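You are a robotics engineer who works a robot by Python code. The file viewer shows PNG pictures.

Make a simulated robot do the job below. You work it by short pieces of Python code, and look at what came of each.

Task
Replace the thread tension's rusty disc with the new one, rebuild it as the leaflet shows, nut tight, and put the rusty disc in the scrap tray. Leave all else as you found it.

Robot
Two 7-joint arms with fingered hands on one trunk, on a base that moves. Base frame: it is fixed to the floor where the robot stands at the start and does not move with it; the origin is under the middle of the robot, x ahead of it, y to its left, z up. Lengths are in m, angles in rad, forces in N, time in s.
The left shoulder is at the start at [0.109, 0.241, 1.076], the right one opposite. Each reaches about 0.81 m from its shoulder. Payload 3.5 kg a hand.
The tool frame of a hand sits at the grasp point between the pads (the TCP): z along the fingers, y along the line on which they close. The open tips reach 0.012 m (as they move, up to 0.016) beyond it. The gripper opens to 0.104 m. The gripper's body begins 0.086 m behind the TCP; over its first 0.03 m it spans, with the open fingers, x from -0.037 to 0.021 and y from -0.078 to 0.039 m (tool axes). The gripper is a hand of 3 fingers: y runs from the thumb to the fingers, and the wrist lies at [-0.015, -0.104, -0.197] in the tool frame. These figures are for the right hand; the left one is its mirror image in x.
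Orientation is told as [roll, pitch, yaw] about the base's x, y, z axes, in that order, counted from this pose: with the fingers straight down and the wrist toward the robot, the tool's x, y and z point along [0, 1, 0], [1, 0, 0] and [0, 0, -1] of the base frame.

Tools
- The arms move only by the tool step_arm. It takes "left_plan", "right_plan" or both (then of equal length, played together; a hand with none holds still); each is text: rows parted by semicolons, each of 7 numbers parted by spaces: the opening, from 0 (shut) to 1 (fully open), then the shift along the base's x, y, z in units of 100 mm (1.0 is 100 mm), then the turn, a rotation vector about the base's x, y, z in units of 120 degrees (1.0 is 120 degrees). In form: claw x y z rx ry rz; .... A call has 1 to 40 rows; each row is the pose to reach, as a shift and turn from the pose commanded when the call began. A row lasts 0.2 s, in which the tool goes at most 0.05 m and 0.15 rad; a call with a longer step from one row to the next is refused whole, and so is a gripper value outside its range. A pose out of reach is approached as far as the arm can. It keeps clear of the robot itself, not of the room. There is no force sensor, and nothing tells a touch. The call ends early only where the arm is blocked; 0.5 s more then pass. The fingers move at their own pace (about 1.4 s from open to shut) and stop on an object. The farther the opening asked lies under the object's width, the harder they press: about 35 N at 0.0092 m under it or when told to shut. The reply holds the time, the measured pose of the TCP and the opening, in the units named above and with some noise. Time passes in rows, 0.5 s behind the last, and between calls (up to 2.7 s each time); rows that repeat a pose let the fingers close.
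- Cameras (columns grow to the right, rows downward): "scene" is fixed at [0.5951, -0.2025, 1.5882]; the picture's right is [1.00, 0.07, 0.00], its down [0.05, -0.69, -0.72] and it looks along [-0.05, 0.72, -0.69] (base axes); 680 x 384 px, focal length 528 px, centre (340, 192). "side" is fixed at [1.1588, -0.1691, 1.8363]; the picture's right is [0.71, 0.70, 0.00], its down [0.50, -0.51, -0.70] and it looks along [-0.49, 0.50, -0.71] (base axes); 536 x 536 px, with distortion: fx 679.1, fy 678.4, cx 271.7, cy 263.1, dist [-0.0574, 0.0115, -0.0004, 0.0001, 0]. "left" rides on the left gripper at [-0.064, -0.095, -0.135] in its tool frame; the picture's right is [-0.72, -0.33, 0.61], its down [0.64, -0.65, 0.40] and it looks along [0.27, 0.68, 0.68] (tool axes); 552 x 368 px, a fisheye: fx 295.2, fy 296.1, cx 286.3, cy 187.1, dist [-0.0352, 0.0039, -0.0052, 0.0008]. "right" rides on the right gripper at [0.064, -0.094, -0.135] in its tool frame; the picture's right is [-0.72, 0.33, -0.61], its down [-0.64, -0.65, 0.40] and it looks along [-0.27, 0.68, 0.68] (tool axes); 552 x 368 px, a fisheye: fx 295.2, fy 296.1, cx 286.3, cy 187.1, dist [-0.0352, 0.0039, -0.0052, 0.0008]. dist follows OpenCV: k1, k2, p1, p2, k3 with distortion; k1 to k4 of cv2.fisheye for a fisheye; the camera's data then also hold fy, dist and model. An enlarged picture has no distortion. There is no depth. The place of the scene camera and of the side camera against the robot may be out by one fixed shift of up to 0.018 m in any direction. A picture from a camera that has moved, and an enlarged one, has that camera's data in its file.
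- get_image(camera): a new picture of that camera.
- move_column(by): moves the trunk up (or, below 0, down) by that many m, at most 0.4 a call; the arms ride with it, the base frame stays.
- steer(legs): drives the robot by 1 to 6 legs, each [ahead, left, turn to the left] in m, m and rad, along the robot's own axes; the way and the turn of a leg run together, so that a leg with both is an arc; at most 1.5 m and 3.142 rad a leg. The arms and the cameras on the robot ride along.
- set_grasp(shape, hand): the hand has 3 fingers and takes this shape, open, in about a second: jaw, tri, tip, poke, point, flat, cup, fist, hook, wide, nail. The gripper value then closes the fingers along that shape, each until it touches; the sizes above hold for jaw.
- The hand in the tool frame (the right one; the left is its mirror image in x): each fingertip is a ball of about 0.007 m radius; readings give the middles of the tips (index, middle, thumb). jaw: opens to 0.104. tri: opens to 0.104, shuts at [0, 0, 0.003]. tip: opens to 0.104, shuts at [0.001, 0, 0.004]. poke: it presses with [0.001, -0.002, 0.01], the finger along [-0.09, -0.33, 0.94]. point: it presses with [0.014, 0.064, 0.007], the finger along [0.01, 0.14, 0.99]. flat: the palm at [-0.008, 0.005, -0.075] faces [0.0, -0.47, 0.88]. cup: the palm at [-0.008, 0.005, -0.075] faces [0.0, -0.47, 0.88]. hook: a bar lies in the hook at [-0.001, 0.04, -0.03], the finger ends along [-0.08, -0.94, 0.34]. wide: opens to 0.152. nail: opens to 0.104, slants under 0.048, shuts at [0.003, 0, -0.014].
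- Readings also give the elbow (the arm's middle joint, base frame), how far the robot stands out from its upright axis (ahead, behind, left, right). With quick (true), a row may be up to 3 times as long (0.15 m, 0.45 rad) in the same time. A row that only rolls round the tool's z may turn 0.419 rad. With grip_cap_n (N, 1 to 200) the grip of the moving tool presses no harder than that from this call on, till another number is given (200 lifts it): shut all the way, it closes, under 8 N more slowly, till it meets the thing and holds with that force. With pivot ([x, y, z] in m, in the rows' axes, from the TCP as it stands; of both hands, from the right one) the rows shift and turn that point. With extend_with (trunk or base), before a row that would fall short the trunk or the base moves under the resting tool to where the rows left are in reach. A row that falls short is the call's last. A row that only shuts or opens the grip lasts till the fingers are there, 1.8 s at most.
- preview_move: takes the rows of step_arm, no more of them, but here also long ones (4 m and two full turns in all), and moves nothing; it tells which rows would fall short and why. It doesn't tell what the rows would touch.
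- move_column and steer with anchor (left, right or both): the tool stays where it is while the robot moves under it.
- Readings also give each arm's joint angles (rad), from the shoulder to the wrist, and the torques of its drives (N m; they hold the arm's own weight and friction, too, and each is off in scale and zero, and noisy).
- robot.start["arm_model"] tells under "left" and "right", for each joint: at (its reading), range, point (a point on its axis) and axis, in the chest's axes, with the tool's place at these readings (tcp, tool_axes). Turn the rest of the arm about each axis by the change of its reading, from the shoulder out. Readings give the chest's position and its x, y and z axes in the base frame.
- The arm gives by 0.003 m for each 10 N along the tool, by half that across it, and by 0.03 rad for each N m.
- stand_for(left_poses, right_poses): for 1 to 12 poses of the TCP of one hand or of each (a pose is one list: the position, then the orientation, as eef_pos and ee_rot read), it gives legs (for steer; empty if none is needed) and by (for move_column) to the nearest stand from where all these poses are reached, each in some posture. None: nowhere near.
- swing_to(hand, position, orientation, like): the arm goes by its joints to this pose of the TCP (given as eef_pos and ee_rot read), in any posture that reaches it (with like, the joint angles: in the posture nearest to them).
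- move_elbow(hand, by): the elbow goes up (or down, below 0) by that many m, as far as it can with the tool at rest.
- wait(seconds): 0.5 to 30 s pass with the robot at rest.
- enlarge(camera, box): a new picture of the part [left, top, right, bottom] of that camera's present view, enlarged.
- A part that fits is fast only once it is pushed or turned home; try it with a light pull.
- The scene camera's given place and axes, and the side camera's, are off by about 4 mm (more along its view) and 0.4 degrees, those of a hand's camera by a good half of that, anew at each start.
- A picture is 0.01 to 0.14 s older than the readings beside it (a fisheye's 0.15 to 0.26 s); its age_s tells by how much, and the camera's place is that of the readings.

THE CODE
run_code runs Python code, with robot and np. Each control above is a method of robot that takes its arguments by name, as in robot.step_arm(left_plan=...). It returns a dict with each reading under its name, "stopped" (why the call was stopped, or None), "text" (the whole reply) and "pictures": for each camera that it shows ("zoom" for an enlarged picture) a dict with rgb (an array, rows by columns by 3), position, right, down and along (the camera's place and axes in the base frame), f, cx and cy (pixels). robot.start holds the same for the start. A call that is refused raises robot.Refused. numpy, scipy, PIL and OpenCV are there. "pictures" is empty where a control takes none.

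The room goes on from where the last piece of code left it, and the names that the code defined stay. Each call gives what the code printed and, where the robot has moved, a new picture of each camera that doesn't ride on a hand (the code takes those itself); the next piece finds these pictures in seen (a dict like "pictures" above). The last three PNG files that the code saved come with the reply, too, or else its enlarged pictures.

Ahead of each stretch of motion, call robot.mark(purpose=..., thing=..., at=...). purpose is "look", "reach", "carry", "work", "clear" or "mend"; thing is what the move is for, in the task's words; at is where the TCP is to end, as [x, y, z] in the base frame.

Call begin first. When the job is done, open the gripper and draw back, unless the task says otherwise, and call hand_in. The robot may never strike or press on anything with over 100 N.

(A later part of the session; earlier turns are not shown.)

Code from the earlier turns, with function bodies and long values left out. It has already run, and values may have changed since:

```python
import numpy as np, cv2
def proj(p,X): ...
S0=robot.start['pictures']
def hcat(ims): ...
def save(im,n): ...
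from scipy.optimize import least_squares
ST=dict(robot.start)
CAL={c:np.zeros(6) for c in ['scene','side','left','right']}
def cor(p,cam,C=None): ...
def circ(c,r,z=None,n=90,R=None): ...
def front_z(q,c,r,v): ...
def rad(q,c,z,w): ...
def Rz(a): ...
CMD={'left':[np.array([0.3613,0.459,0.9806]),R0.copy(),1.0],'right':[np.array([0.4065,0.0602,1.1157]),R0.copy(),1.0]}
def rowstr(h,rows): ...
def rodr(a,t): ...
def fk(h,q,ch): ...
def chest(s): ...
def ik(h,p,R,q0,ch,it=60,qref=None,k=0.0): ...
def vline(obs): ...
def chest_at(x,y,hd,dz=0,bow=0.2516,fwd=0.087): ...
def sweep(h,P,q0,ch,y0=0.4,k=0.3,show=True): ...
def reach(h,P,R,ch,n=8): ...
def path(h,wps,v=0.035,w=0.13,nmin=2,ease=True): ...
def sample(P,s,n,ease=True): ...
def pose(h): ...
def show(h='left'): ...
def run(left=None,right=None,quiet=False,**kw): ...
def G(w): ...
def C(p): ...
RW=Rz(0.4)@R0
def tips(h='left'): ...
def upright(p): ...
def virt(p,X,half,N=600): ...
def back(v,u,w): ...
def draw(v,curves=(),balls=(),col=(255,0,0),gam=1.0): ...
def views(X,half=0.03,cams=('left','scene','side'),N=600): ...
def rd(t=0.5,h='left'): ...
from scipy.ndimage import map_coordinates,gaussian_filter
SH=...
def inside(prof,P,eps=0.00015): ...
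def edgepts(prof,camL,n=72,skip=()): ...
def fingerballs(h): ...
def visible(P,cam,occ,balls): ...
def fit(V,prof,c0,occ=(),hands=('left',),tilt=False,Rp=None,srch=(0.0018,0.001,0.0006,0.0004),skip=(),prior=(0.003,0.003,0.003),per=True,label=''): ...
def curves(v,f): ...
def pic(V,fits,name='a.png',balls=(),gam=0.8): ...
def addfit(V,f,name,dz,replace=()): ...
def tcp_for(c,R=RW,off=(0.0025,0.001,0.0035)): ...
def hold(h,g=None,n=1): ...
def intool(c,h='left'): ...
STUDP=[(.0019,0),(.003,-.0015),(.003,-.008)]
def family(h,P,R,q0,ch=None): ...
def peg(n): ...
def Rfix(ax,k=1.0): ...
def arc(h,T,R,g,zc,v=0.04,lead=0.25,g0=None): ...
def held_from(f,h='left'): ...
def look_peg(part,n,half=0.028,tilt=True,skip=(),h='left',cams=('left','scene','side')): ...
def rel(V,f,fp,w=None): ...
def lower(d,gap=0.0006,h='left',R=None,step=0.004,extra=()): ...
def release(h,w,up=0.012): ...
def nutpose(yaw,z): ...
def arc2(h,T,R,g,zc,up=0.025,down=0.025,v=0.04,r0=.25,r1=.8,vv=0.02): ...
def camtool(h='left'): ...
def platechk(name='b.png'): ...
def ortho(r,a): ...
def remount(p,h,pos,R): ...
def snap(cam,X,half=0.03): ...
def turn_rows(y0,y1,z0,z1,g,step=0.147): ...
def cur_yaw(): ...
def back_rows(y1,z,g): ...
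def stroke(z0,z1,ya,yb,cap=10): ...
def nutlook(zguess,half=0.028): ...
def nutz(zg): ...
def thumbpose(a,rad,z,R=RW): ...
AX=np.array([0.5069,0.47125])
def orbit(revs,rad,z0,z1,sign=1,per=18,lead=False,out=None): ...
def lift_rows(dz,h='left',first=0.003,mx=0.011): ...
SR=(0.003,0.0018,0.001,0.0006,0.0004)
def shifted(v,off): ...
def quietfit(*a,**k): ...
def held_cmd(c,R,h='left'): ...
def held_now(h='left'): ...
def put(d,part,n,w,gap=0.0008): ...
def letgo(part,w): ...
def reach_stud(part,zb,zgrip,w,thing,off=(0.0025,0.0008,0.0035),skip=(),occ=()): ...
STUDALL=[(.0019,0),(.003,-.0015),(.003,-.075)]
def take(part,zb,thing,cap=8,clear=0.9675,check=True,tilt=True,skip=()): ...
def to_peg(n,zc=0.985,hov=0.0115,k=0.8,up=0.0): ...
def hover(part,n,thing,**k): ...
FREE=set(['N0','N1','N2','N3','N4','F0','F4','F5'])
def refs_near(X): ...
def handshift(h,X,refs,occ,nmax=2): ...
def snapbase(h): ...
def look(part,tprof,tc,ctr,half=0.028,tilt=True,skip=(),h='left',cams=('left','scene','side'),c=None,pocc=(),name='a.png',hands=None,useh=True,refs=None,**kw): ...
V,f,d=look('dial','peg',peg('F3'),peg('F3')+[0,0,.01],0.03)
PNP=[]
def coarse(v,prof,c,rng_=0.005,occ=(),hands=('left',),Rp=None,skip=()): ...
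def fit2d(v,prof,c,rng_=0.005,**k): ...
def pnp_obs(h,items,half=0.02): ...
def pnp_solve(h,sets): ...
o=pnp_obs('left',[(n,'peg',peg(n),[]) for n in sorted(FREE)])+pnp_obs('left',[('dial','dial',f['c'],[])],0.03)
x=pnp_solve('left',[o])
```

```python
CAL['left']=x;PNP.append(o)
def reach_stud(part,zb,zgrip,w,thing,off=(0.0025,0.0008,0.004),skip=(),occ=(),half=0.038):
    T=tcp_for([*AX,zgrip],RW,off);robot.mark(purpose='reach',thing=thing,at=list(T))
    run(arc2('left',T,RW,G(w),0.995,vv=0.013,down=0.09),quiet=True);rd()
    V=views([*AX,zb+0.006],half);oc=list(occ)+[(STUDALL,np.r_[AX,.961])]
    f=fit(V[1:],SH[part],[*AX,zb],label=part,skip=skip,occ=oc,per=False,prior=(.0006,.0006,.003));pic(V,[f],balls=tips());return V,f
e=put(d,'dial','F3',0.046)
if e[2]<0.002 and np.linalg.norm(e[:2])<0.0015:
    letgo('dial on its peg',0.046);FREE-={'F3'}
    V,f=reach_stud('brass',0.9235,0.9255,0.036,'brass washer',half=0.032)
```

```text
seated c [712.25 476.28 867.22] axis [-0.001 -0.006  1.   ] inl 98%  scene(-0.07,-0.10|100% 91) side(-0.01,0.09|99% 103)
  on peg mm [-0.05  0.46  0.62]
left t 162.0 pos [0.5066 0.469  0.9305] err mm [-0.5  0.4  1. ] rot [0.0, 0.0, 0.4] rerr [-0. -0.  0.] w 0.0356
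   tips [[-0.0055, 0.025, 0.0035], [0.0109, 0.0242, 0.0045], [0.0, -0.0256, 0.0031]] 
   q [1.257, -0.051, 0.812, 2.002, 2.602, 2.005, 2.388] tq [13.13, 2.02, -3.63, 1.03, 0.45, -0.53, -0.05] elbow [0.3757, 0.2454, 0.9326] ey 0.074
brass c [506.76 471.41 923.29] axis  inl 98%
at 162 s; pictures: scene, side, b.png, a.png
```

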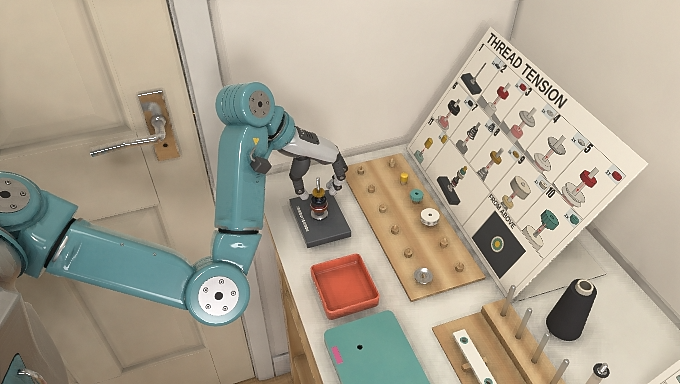

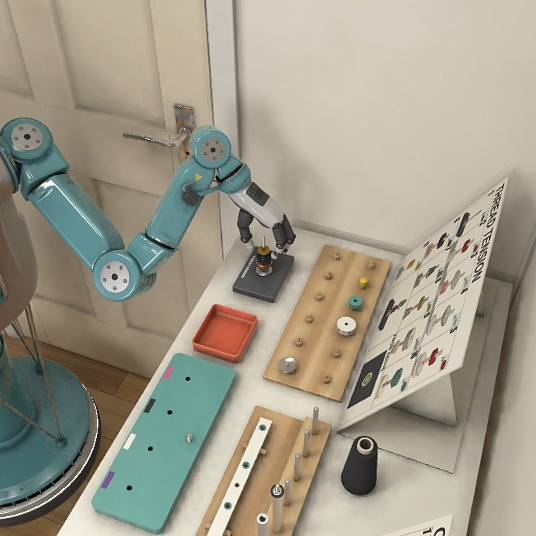

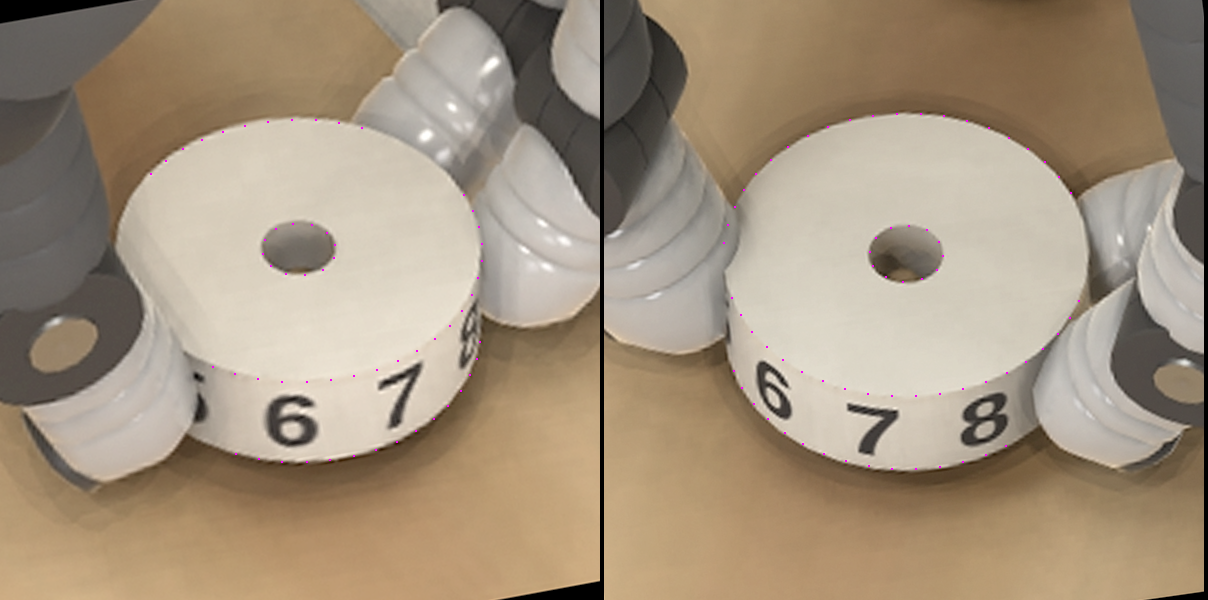

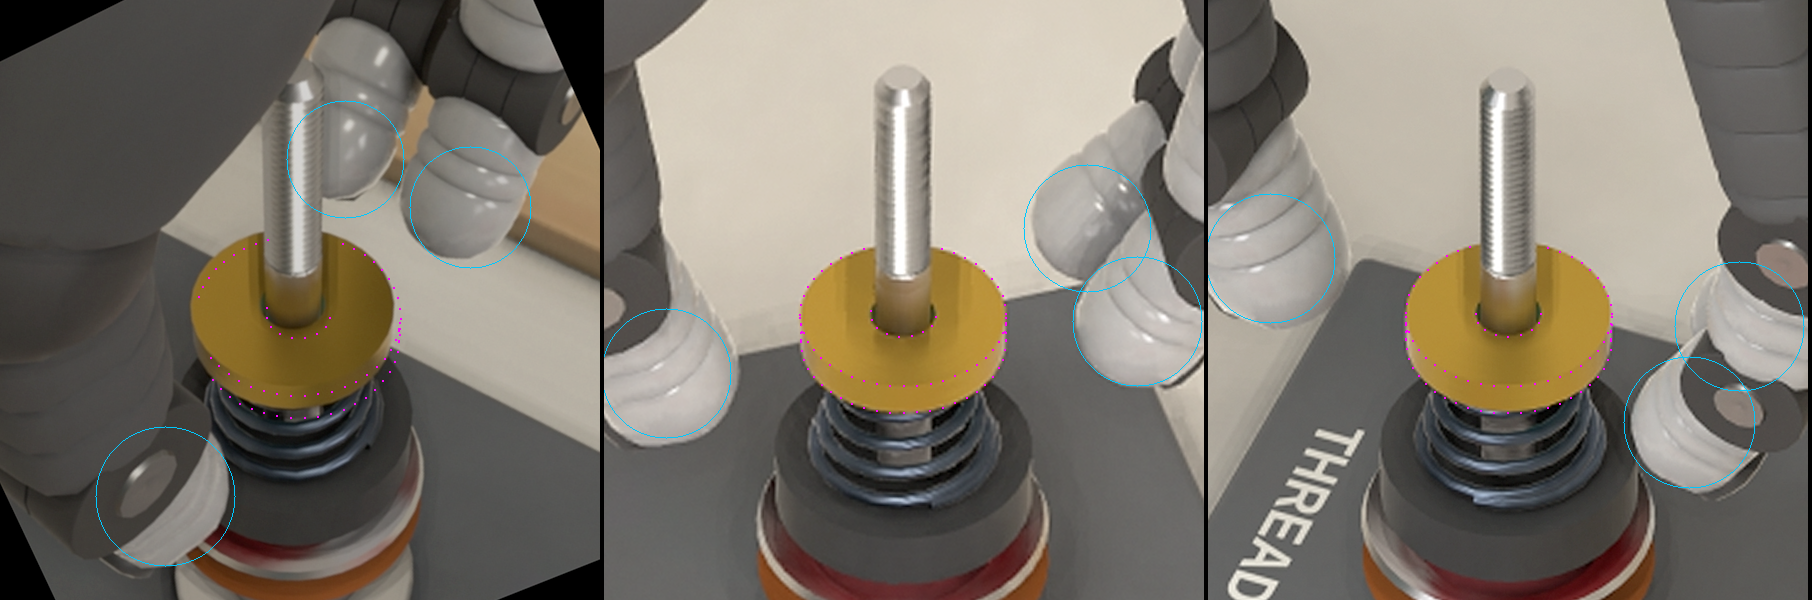

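```python
def look(part,tprof,tc,ctr,half=0.028,tilt=True,skip=(),h='left',cams=('left','scene','side'),c=None,pocc=(),name='a.png',hands=None,rng_=0.004,**kw):
    c0,Rr=held_now(h);c=c0 if c is None else np.array(c);prof=SH[part] if isinstance(part,str) else part;hands=hands or (h,)
    V=views(ctr,half,cams);FX=[v for v in V if v['cam'] in('scene','side')];HV=[v for v in V if v['cam'] not in('scene','side')]
    A=[];b=[]
    for v in FX:
        c1,s=coarse(v,prof,c,rng_,occ=pocc,hands=hands,Rp=Rr,skip=skip)
        for ax in('right','down'): A.append(v[ax]);b.append((c1-c)@v[ax])
    c=c+np.linalg.lstsq(np.vstack([A,0.12*np.eye(3)]),np.r_[b,0,0,0],rcond=None)[0]
    f=fit(FX,prof,c,Rp=Rr,tilt=tilt,label='fixed cams',skip=skip,hands=hands,srch=SR[1:],occ=pocc);W=FX
    if HV:
        t=fit2d(HV[0],prof,f['c'],0.004,occ=pocc,hands=hands,Rp=f['R'],skip=skip);e=t['c']-f['c'];off=(e@HV[0]['right'],e@HV[0]['down'])
        W=[shifted(HV[0],off)]+FX;f2=quietfit(W,prof,f['c'],Rp=f['R'],tilt=tilt,skip=skip,hands=hands,srch=SR[2:],occ=pocc,per=False)
        print('  hand cam off',np.round(np.array(off)*1e3,2),'3-view',np.round((f2['c']-f['c'])*1e3,2),np.round(f2['R'][:,2],3));f=f2
    t=dict(c=np.array(tc),R=np.eye(3),prof=SH[tprof] if isinstance(tprof,str) else tprof,occ=[(prof,f['c'])],balls=f['balls'])
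    pic(W,[f,t],name);held_cmd(f['c'],f['R'],h);d=f['c']-tc;print('  part-target mm',np.round(d*1000,2));return W,f,d
def take(part,zb,thing,cap=8,clear=0.9675,tilt=True,skip=(),adj=(0,0,0),**kw):
    p,R,g=CMD['left'];p=p+adj;robot.mark(purpose='reach',thing=thing,at=list(p))
    run(([(p,R,g)] if np.any(adj) else [])+[(p,R,0.0)],quiet=True,grip_cap_n=cap);print('grip w',ST['left_width'],ST['left_fingertips'])
    held_cmd(np.r_[AX,zb],np.eye(3))
    l=lift_rows(clear-zb);robot.mark(purpose='carry',thing=thing+' off the stud',at=list(l[-1][0]))
    run(l,quiet=True);print('   w',ST['left_width'])
    return look(part,STUDP,np.r_[AX,.961],np.r_[AX,.968],0.03,name='b.png',tilt=tilt,skip=skip,**kw)
BIAS=np.array([0.0004,0.0015,0.0008])
V,f,d=take('brass',0.9233,'brass washer',cap=5,adj=np.array([0,0,-0.0013]))
if d[2]>0.003 and np.linalg.norm(d[:2])<0.004 and f['R'][2,2]>0.99: V,f,d=hover('brass','N1','brass washer')
```

```text
grip w 0.014 [[-0.0062, 0.0151, 0.0036], [0.0111, 0.0129, 0.0042], [0.0001, -0.0158, 0.0029]]
  in tool [2.5 0.8 4.9] [ 0. -0. -1.]
   w 0.015
fixed cams c [506.05 471.83 966.51] axis [0.027 0.009 1.   ] inl 100%  scene(0.06,0.08|100% 77) side(-0.00,-0.09|100% 78)
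  hand cam off [-0.63 -1.18] 3-view [-0.03  0.06 -0.05] [0.029 0.01  1.   ]
  in tool [3.44 0.23 5.94] [-0.002  0.031 -1.   ]
  part-target mm [-0.89  0.64  5.46]
left t 167.4 pos [0.6021 0.5486 0.8853] err mm [-0.3 -0.2  2.1] rot [0.001, -0.025, 0.397] rerr [ 0.003  0.001 -0.003] w 0.015
   tips [[-0.0067, 0.014, 0.0043], [0.0111, 0.0129, 0.0042], [-0.0009, -0.0153, 0.0033]] 
   q [1.412, 0.065, 1.023, 1.426, 2.602, 1.543, 2.402] tq [14.71, 2.11, -4.58, 2.08, 0.53, -0.5, -0.08] elbow [0.389, 0.2862, 0.9692] ey 0.106
fixed cams c [600.97 552.72 878.09] axis [ 0.001 -0.001  1.   ] inl 100%  scene(0.02,0.03|100% 75) side(-0.00,-0.04|100% 76)
  hand cam off [ 0.92 -1.73] 3-view [-0.02  0.03 -0.04] [ 0.003 -0.001  1.   ]
  in tool [4.2  0.07 5.18] [-0.004  0.027 -1.   ]
  part-target mm [-0.87 -0.86 11.46]
at 167 s; pictures: scene, side, b.png, a.png
```

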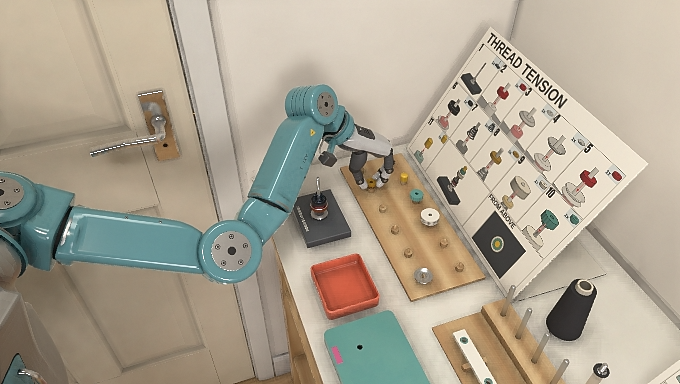

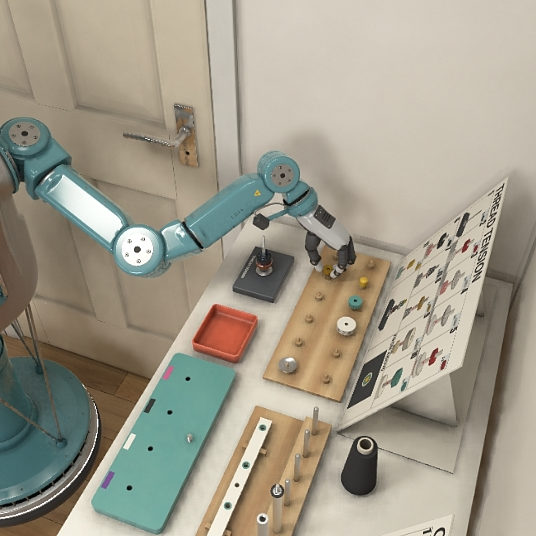

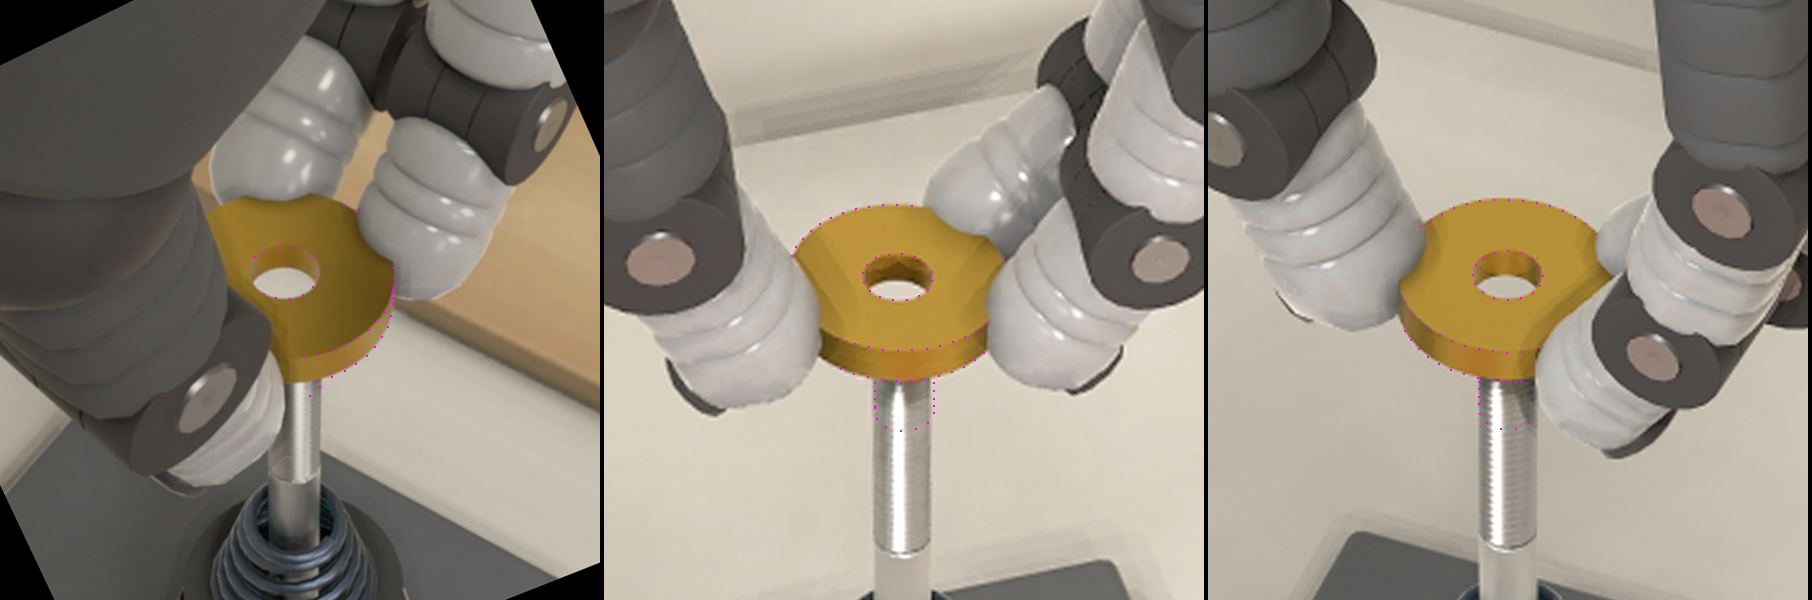

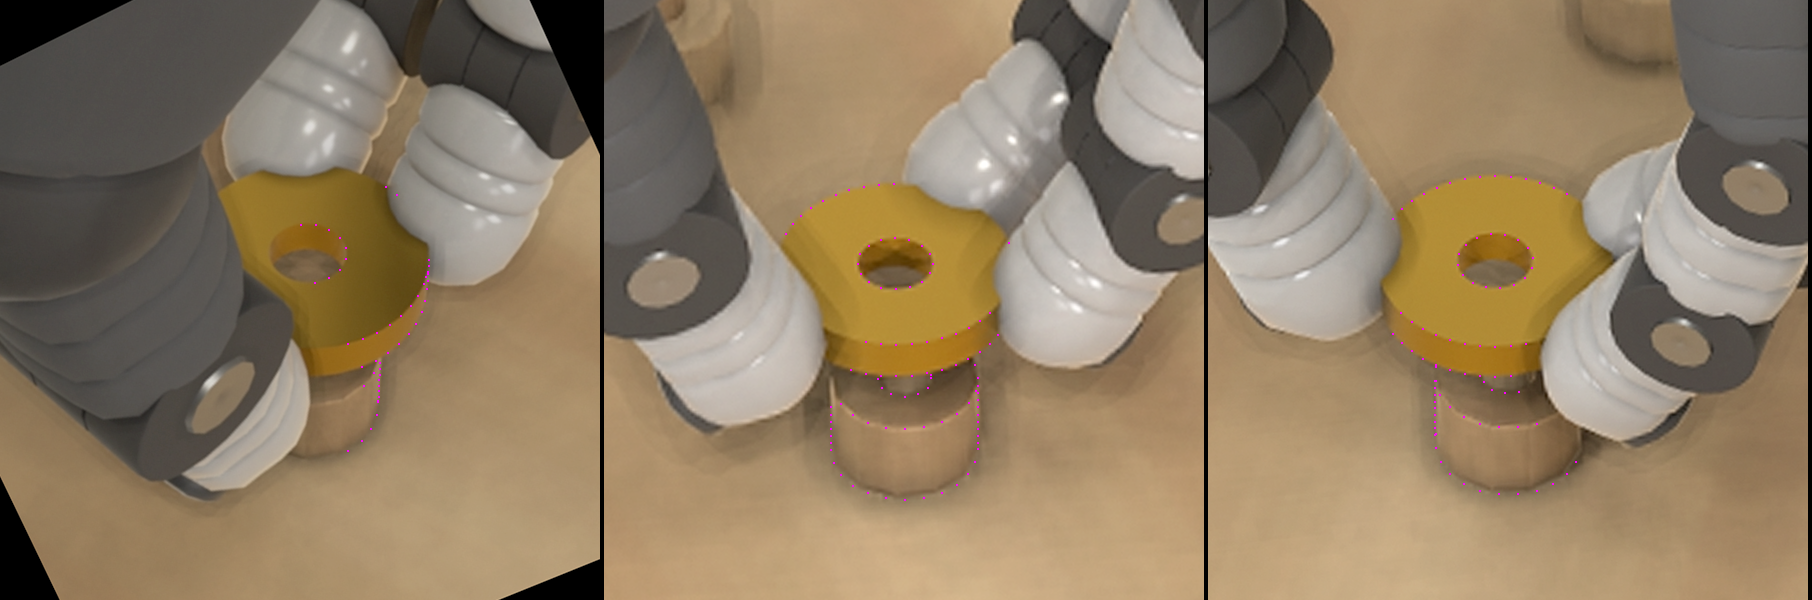

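```python
SH['spring']=[(.0062,.0158),(.0105,.0008)]
e=put(d,'brass','N1',0.036)
if e[2]<0.002 and np.linalg.norm(e[:2])<0.0015:
    letgo('brass washer on its peg',0.034);FREE-={'N1'}
    V,f=reach_stud('black',0.9003,0.9158,0.033,'spring',half=0.026,off=(0.0025,0.0012,0.004),occ=[('spring',np.r_[AX,.907])])
    VS=V;save(hcat([draw(v,[circ(AX,.0062,.9228,40),circ(AX,.0105,.9078,40)],tips(),col=(255,0,255),gam=.6) for v in V]),'a.png')
```

```text
seated c [602.14 553.93 868.01] axis [0.002 0.001 1.   ] inl 97%  scene(0.02,0.02|97% 78) side(-0.01,-0.03|97% 79)
  on peg mm [0.33 0.31 1.41]
left t 172.8 pos [0.5068 0.4685 0.9187] err mm [ 0.   0.  -1.1] rot [-0.005, -0.002, 0.399] rerr [-0.004 -0.004 -0.001] w 0.0321
   tips [[-0.0058, 0.0234, 0.0044], [0.0114, 0.0238, 0.0038], [-0.0002, -0.0249, 0.0027]] 
   q [1.211, -0.045, 0.806, 2.014, 2.649, 2.0, 2.417] tq [12.62, 2.04, -3.59, 1.49, 0.44, -0.5, -0.13] elbow [0.3663, 0.2505, 0.9199] ey 0.083
black c [506.85 471.8  900.25] axis  inl 97%
at 173 s; pictures: scene, side, b.png, a.png
```

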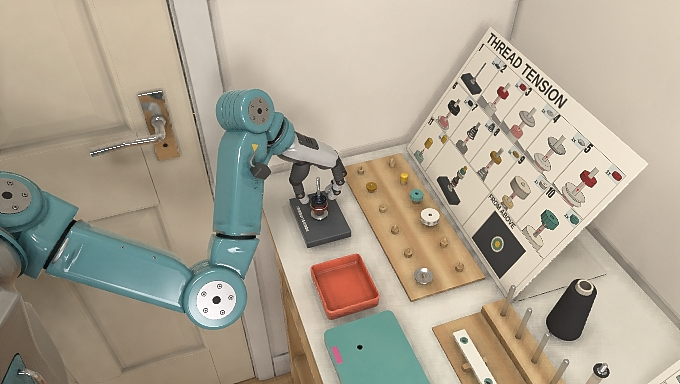

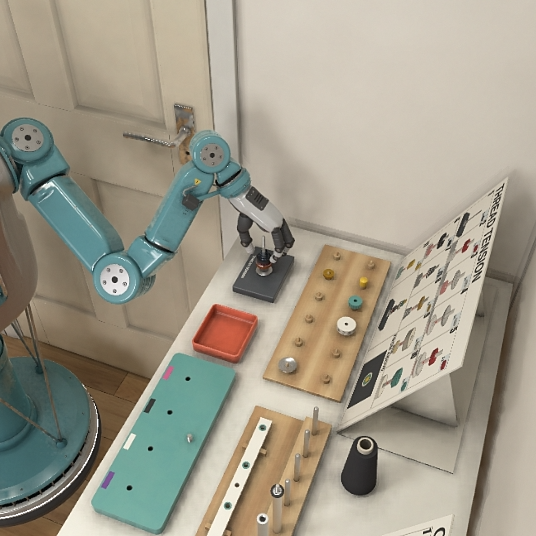

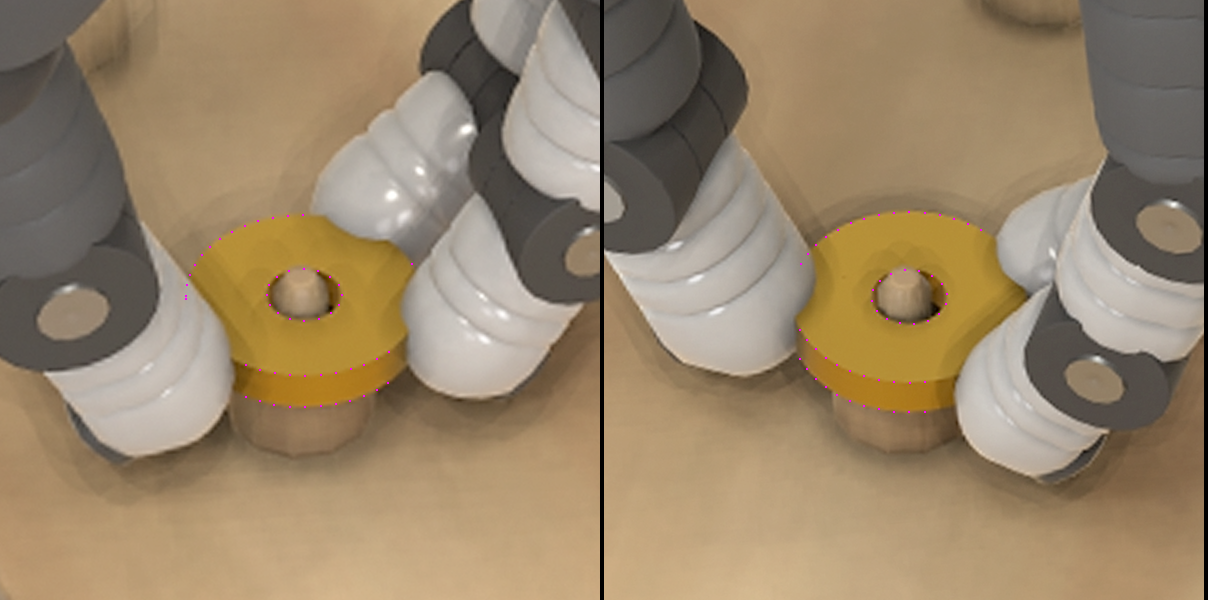

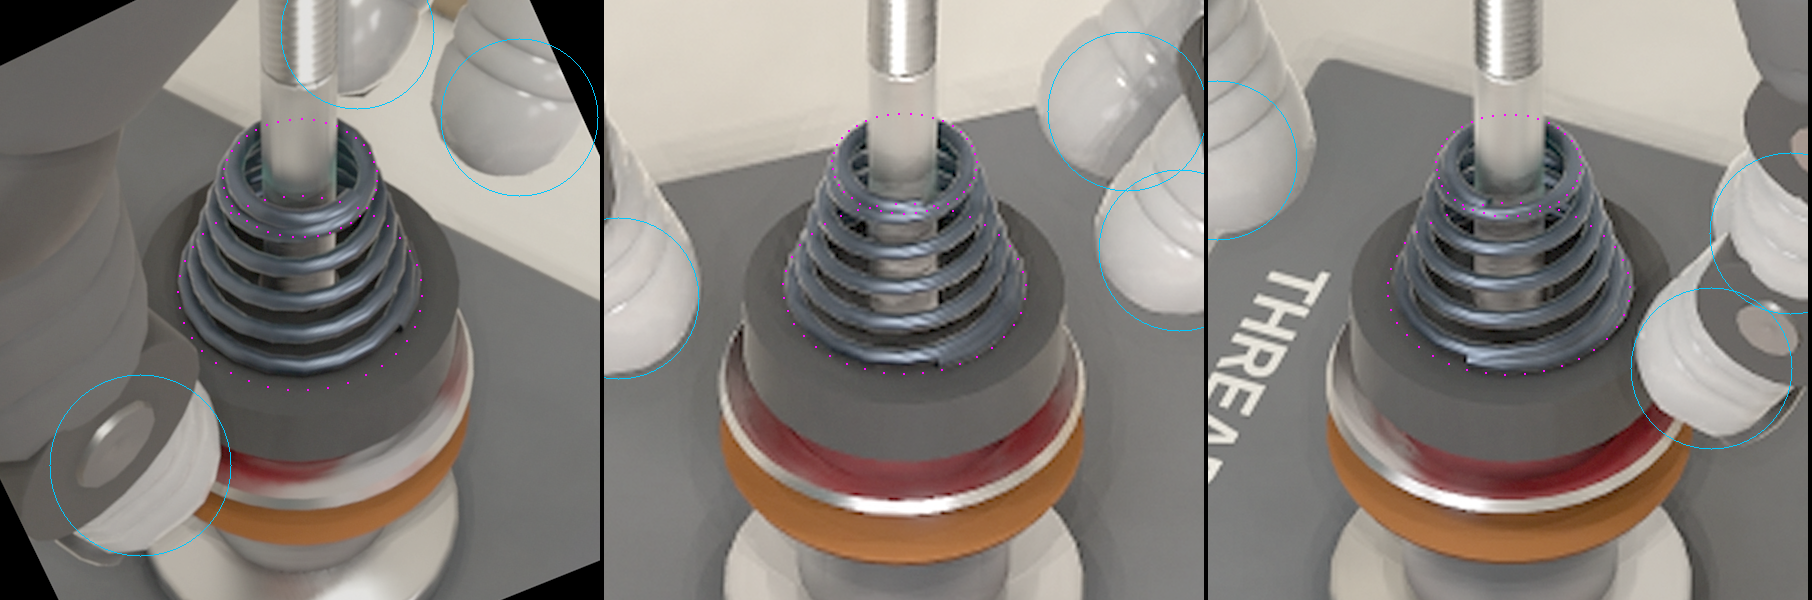

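```python
SH['spring']=[(.0062,.0151),(.0103,.001)]
f=fit(VS[1:],'spring',[*AX,.907],tilt=True,occ=[(STUDALL,np.r_[AX,.961])],label='spring on stud',srch=SR[2:])
V,f,d=take('spring',0.907,'spring',cap=5)
```

```text
spring on stud c [506.81 471.95 907.17] axis [ 0.018 -0.027  0.999] inl 74%  scene(0.03,-0.01|72% 104) side(0.01,-0.04|76% 104)
grip w 0.0096 [[-0.0063, 0.0102, 0.004], [0.0105, 0.012, 0.0031], [-0.0001, -0.0114, 0.0038]]
  in tool [ 2.5  1.2 12.8] [ 0.  0. -1.]
   w 0.0079
fixed cams c [505.5  473.82 967.37] axis [ 0.015 -0.095  0.995] inl 84%  scene(0.03,0.14|73% 56) side(0.03,-0.09|93% 44)
  hand cam off [ 0.3  -0.52] 3-view [ 0.05  0.05 -0.01] [ 0.011 -0.099  0.995]
  in tool [ 5.44  0.97 12.94] [-0.096 -0.028 -0.995]
  part-target mm [-1.35  2.62  6.36]
at 176 s; pictures: scene, side, b.png
```

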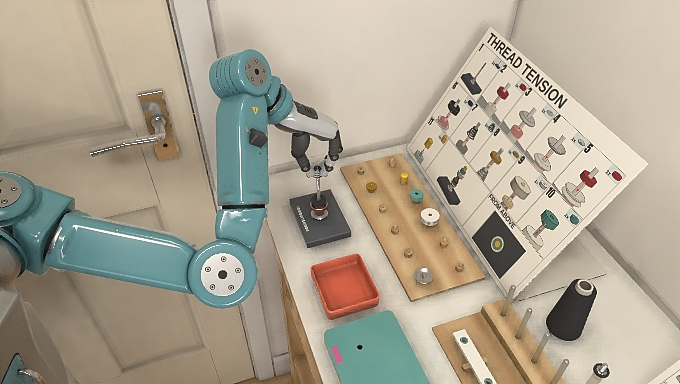

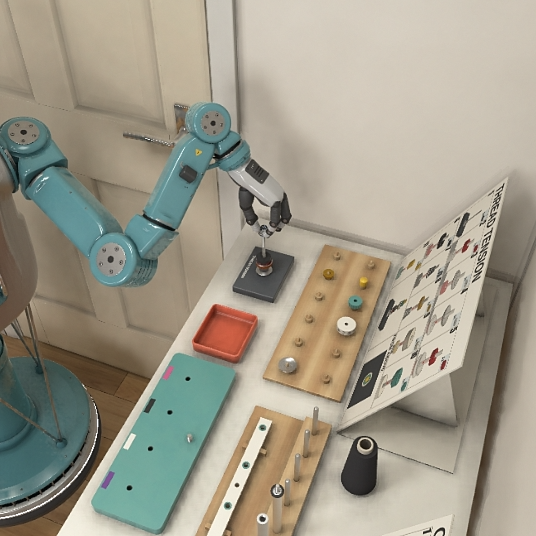

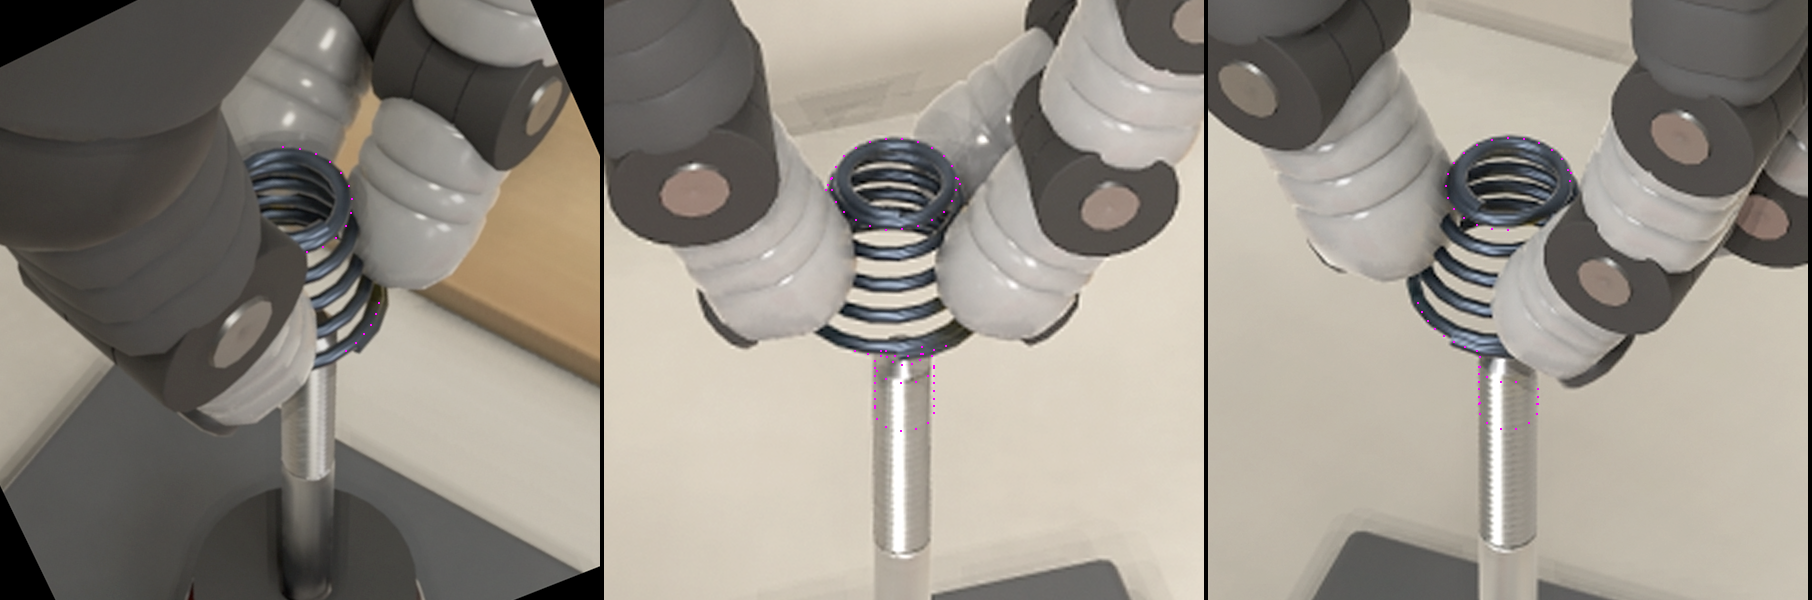

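```python
def hover(part,n,thing,k=0.8,**kw):
    l,T=to_peg(n,k=k);robot.mark(purpose='carry',thing=thing+' to a peg of the parts board',at=list(T-[0,0,.011]))
    run(l,quiet=True);rd();return look(part,'peg',peg(n),peg(n)+[0,0,.012],**kw)
V,f,d=hover('spring','N2','spring',k=0.65)
```

```text
left t 178.5 pos [0.6265 0.4924 0.8895] err mm [ 0.8 -2.1 -1.1] rot [-0.061, 0.019, 0.394] rerr [ 0.001  0.001 -0.005] w 0.0064
   tips [[-0.0051, 0.0085, 0.0034], [0.0126, 0.0122, 0.0042], [0.0008, -0.0119, 0.0027]] 
   q [1.433, -0.023, 0.972, 1.415, 2.555, 1.576, 2.525] tq [15.35, 1.22, -4.51, 2.04, 0.49, -0.48, -0.05] elbow [0.3942, 0.2592, 0.9734] ey 0.079
fixed cams c [625.68 498.57 876.31] axis [-0.002  0.011  1.   ] inl 89%  scene(-0.03,-0.05|78% 56) side(0.02,0.04|93% 48)
  hand cam off [-0.63 -0.24] 3-view [-0.09 -0.03 -0.12] [0.003 0.024 1.   ]
  in tool [ 4.63  1.68 14.08] [-0.041 -0.006 -0.999]
  part-target mm [ 0.58 -2.04  9.59]
at 178 s; pictures: scene, side, a.png
```

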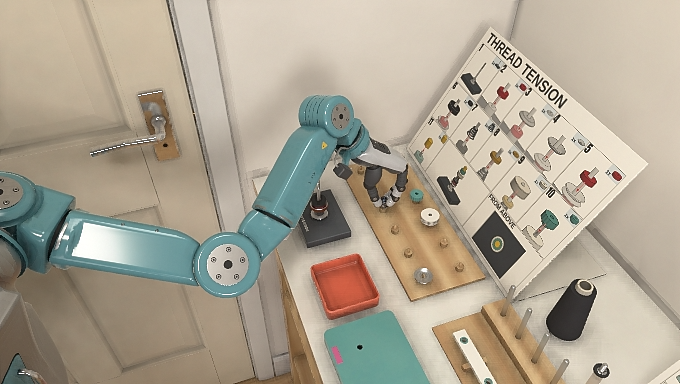

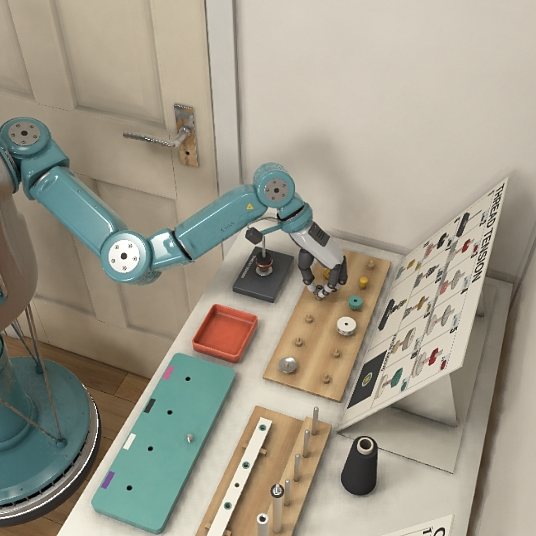

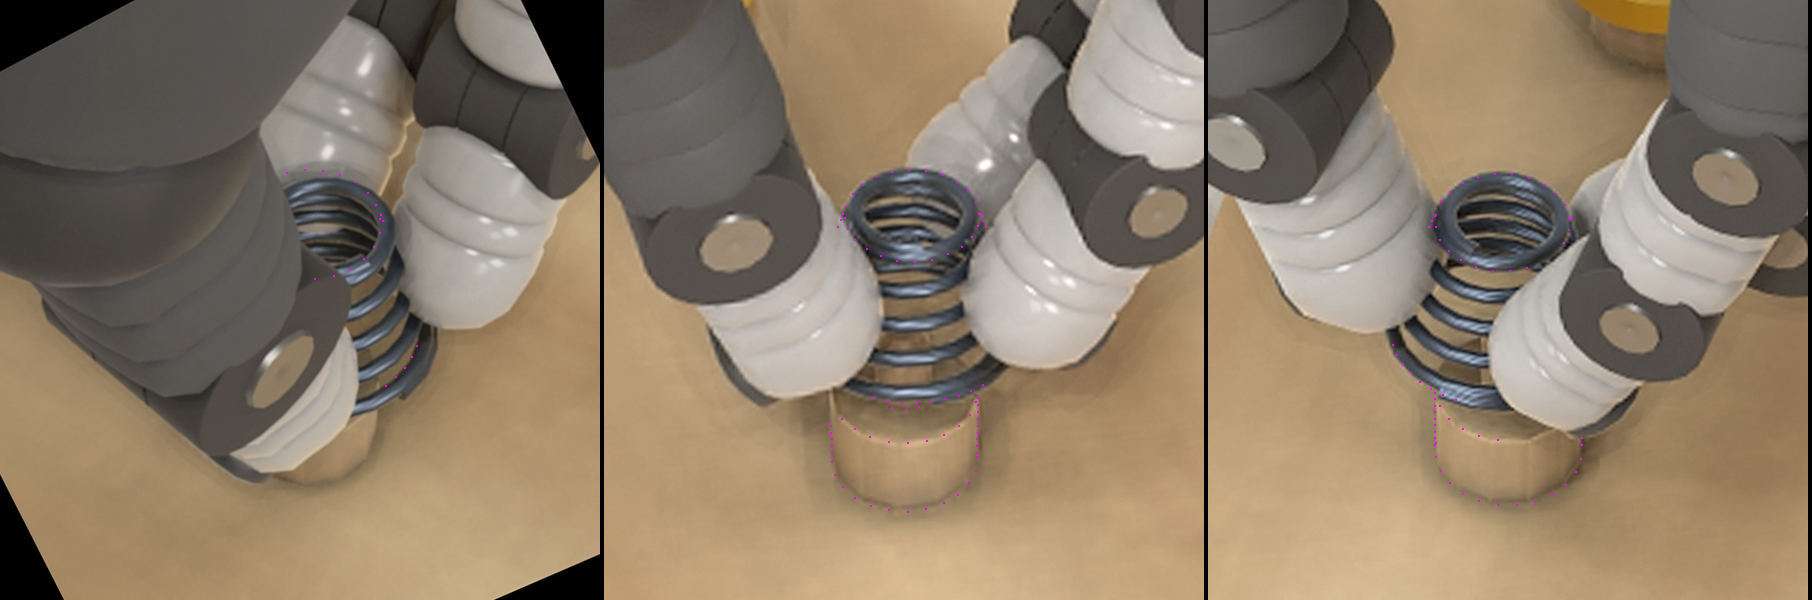

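```python
def lower(d,gap=0.0006,h='left',R=None,step=0.004):
    p,Rc,g=CMD[h];R=Rc if R is None else R;dz=d[2]-gap;n=max(2,int(np.ceil(dz/step)))
    t=np.arange(1,n+1)/n;t=0.7*t+0.3*np.sin(t*np.pi/2)
    if np.linalg.norm(d[:2])>0.001:t=np.r_[0.04,t]
    return [(p+[-d[0],-d[1],-dz*s],R,g) for s in t]
e=put(d*[1,.85,1],'spring','N2',0.034,gap=0.0006)
```

```text
seated c [624.77 502.12 868.03] axis [-0.064 -0.063  0.996] inl 74%  scene(-0.00,0.00|83% 53) side(0.05,-0.11|85% 47)
  on peg mm [-0.24  1.53  1.43]
at 180 s; pictures: scene, side, b.png
```

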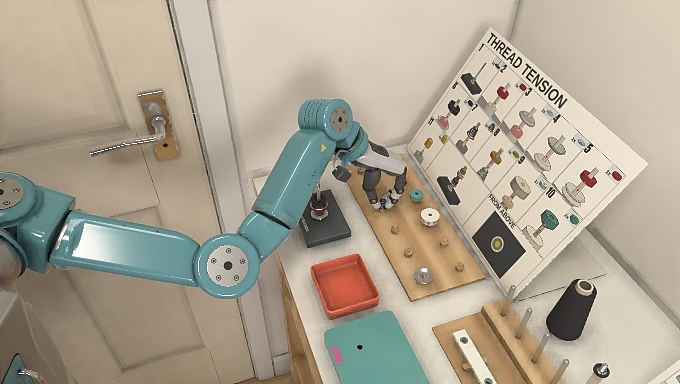

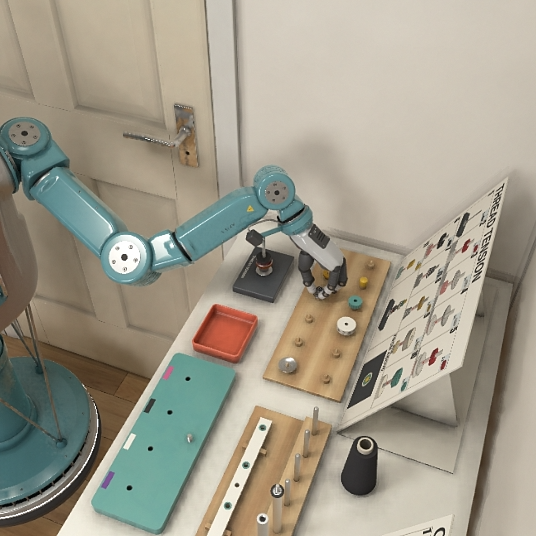

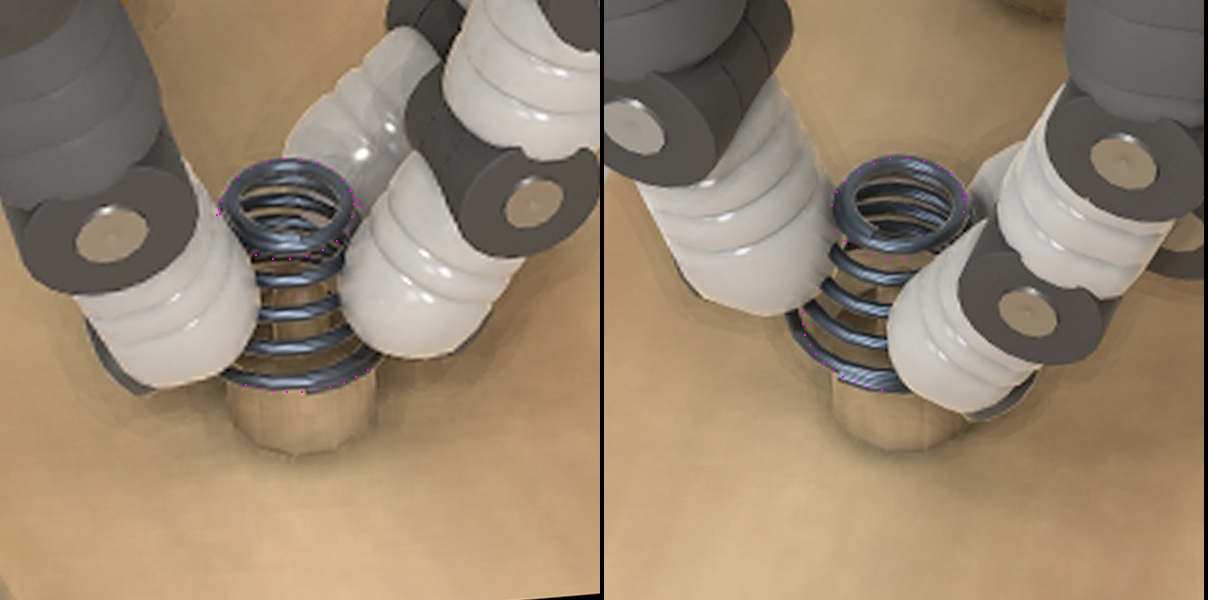

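```python
letgo('spring on its peg',0.033);FREE-={'N2'}
Vs=views(peg('N2')+[0,0,.006],0.025,('scene','side'),400)
V,f=reach_stud('black',0.9003,0.9053,0.042,'black washer',half=0.036)
Vs+=views(peg('N2')+[0,0,.006],0.025,('scene','side'),400);save(hcat([v['rgb'] for v in Vs]),'b.png')
fs=fit(Vs[2:],'spring',peg('N2'),tilt=True,label='spring parked',srch=SR);print(fs['c']-peg('N2'))
```

```text
left t 184.3 pos [0.5071 0.4694 0.9084] err mm [-0.   0.8 -0.9] rot [-0.003, -0.001, 0.403] rerr [-0.002 -0.002  0.003] w 0.0398
   tips [[-0.0062, 0.0273, 0.0043], [0.0108, 0.0277, 0.0038], [0.0014, -0.0292, 0.0031]] 
   q [1.169, -0.035, 0.801, 2.012, 2.691, 1.99, 2.449] tq [12.45, 2.01, -3.32, 1.91, 0.45, -0.54, -0.08] elbow [0.361, 0.2514, 0.9085] ey 0.085
black c [506.23 471.45 900.44] axis  inl 95% 
spring parked c [623.84 500.57 866.56] axis [-0.003 -0.008  1.   ] inl 89%  scene(0.00,0.05|92% 109) side(0.01,-0.05|86% 110)
[-1.17000275e-03 -9.08650109e-06 -3.59888554e-05]
at 184 s; pictures: scene, side, a.png, b.png
```

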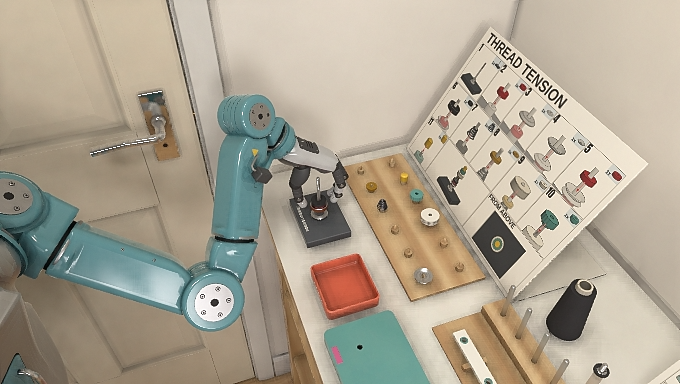

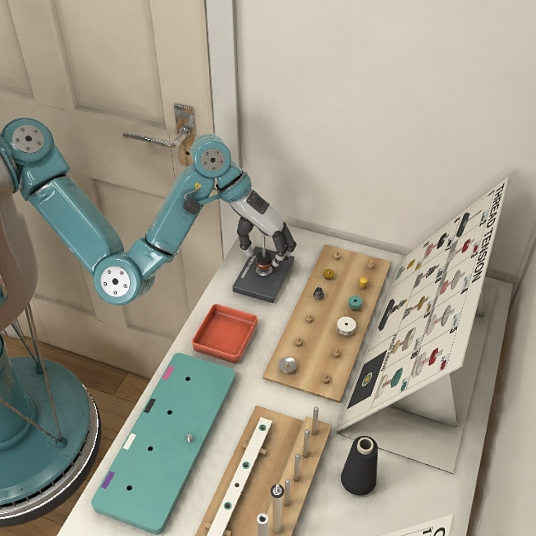

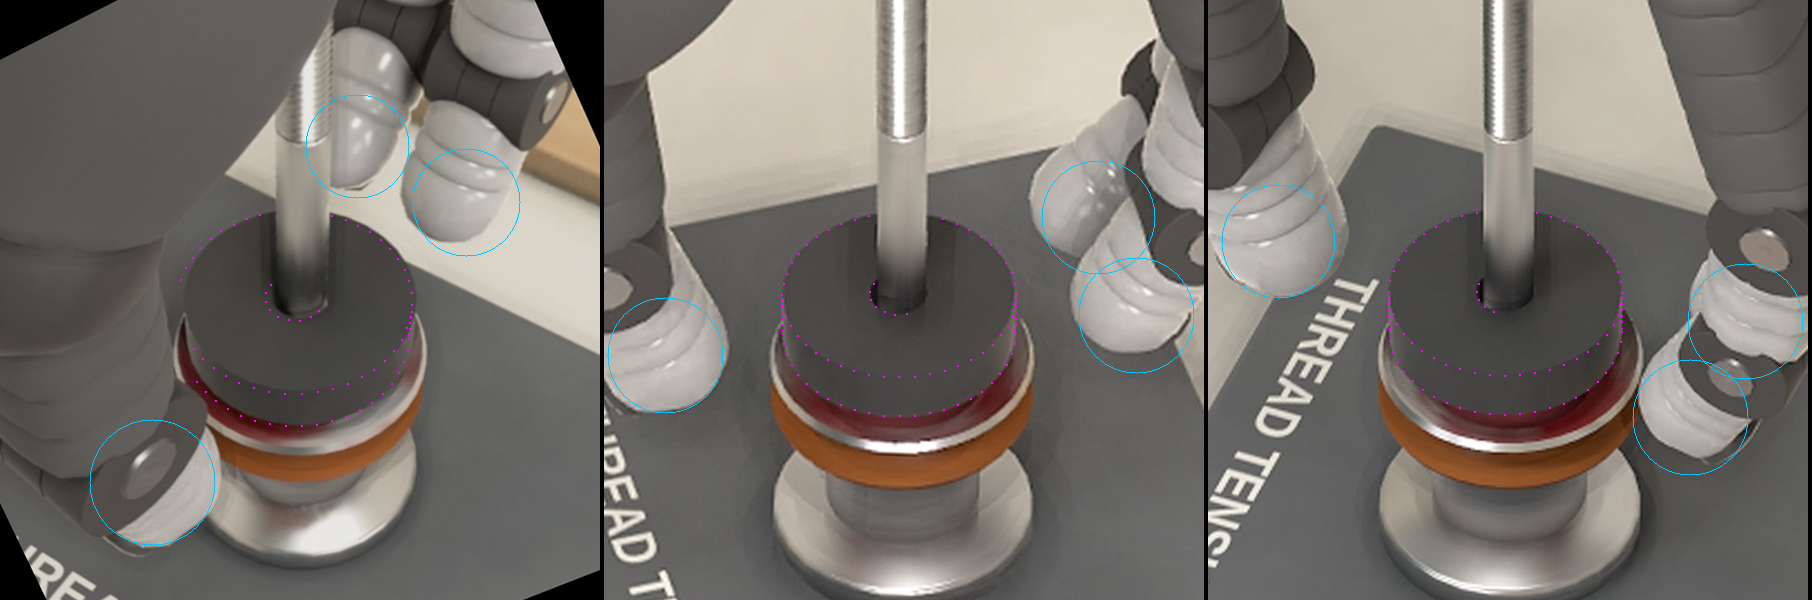

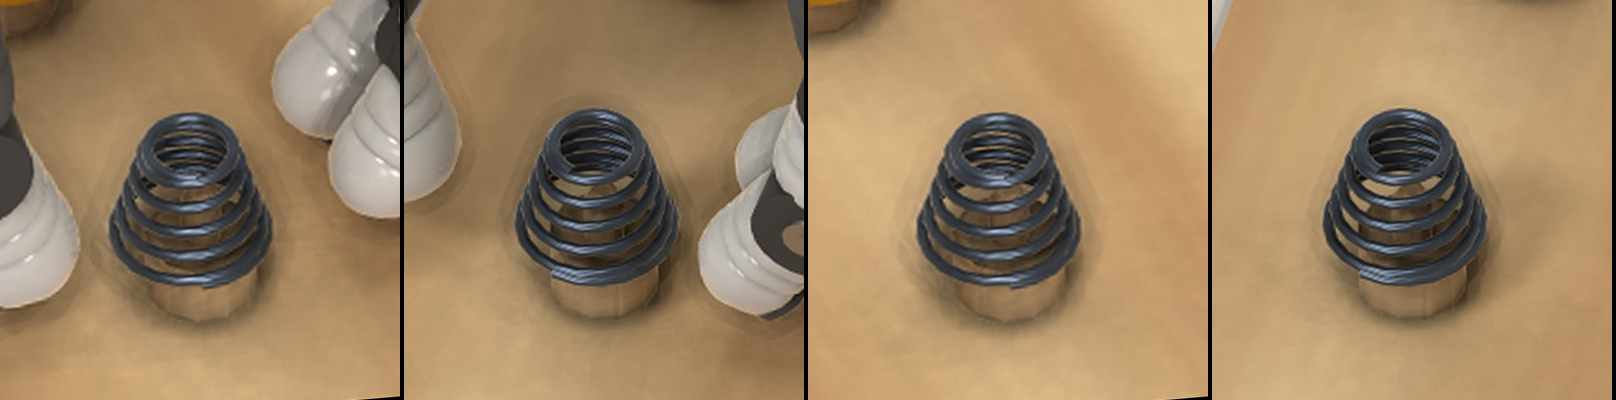

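```python
Vp=views([*AX,0.955],0.06);p,R=pose('left')
save(hcat([draw(v,[np.array([[*AX,z] for z in np.arange(.961,1.0,.005)])],col=(255,0,0)) for v in Vp]),'c.png')
V,f,d=take('black',0.9004,'black washer',cap=6)
if d[2]>0.003 and np.linalg.norm(d[:2])<0.004 and f['R'][2,2]>0.99: V,f,d=hover('black','N3','black washer')
```

```text
grip w 0.0211 [[-0.0062, 0.0167, 0.0042], [0.0108, 0.0164, 0.004], [-0.0002, -0.0193, 0.0034]]
  in tool [2.5 0.8 8.9] [ 0.  0. -1.]
   w 0.0185
fixed cams c [506.44 470.24 968.22] axis [0.028 0.003 1.   ] inl 94%  scene(0.04,0.09|98% 87) side(-0.01,-0.08|96% 79)
  hand cam off [ 0.38 -1.77] 3-view [-0.05  0.03 -0.06] [0.032 0.006 0.999]
  in tool [ 1.79 -0.05  8.24] [-0.007  0.032 -0.999]
  part-target mm [-0.5  -0.98  7.16]
left t 190.2 pos [0.6488 0.4435 0.8859] err mm [ 0.3 -0.7  0.4] rot [-0.007, -0.026, 0.404] rerr [-0.001 -0.001  0.004] w 0.0185
   tips [[-0.0062, 0.0167, 0.0042], [0.0108, 0.0164, 0.004], [0.0001, -0.0186, 0.0032]] 
   q [1.243, -0.026, 0.656, 1.478, 2.712, 1.597, 2.786] tq [15.13, 2.0, -3.1, 2.9, 0.39, -0.62, -0.07] elbow [0.3742, 0.2512, 0.9314] ey 0.080
fixed cams c [648.64 446.56 877.32] axis [-0.001 -0.003  1.   ] inl 94%  scene(0.00,0.04|97% 87) side(0.02,-0.02|95% 90)
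  hand cam off [0.07 0.2 ] 3-view [ 0.01 -0.03  0.04] [-0.    -0.003  1.   ]
  in tool [2.15 0.88 8.2 ] [-0.009  0.024 -1.   ]
  part-target mm [ 0.31 -0.81 10.76]
at 190 s; pictures: scene, side, c.png, b.png, a.png
```

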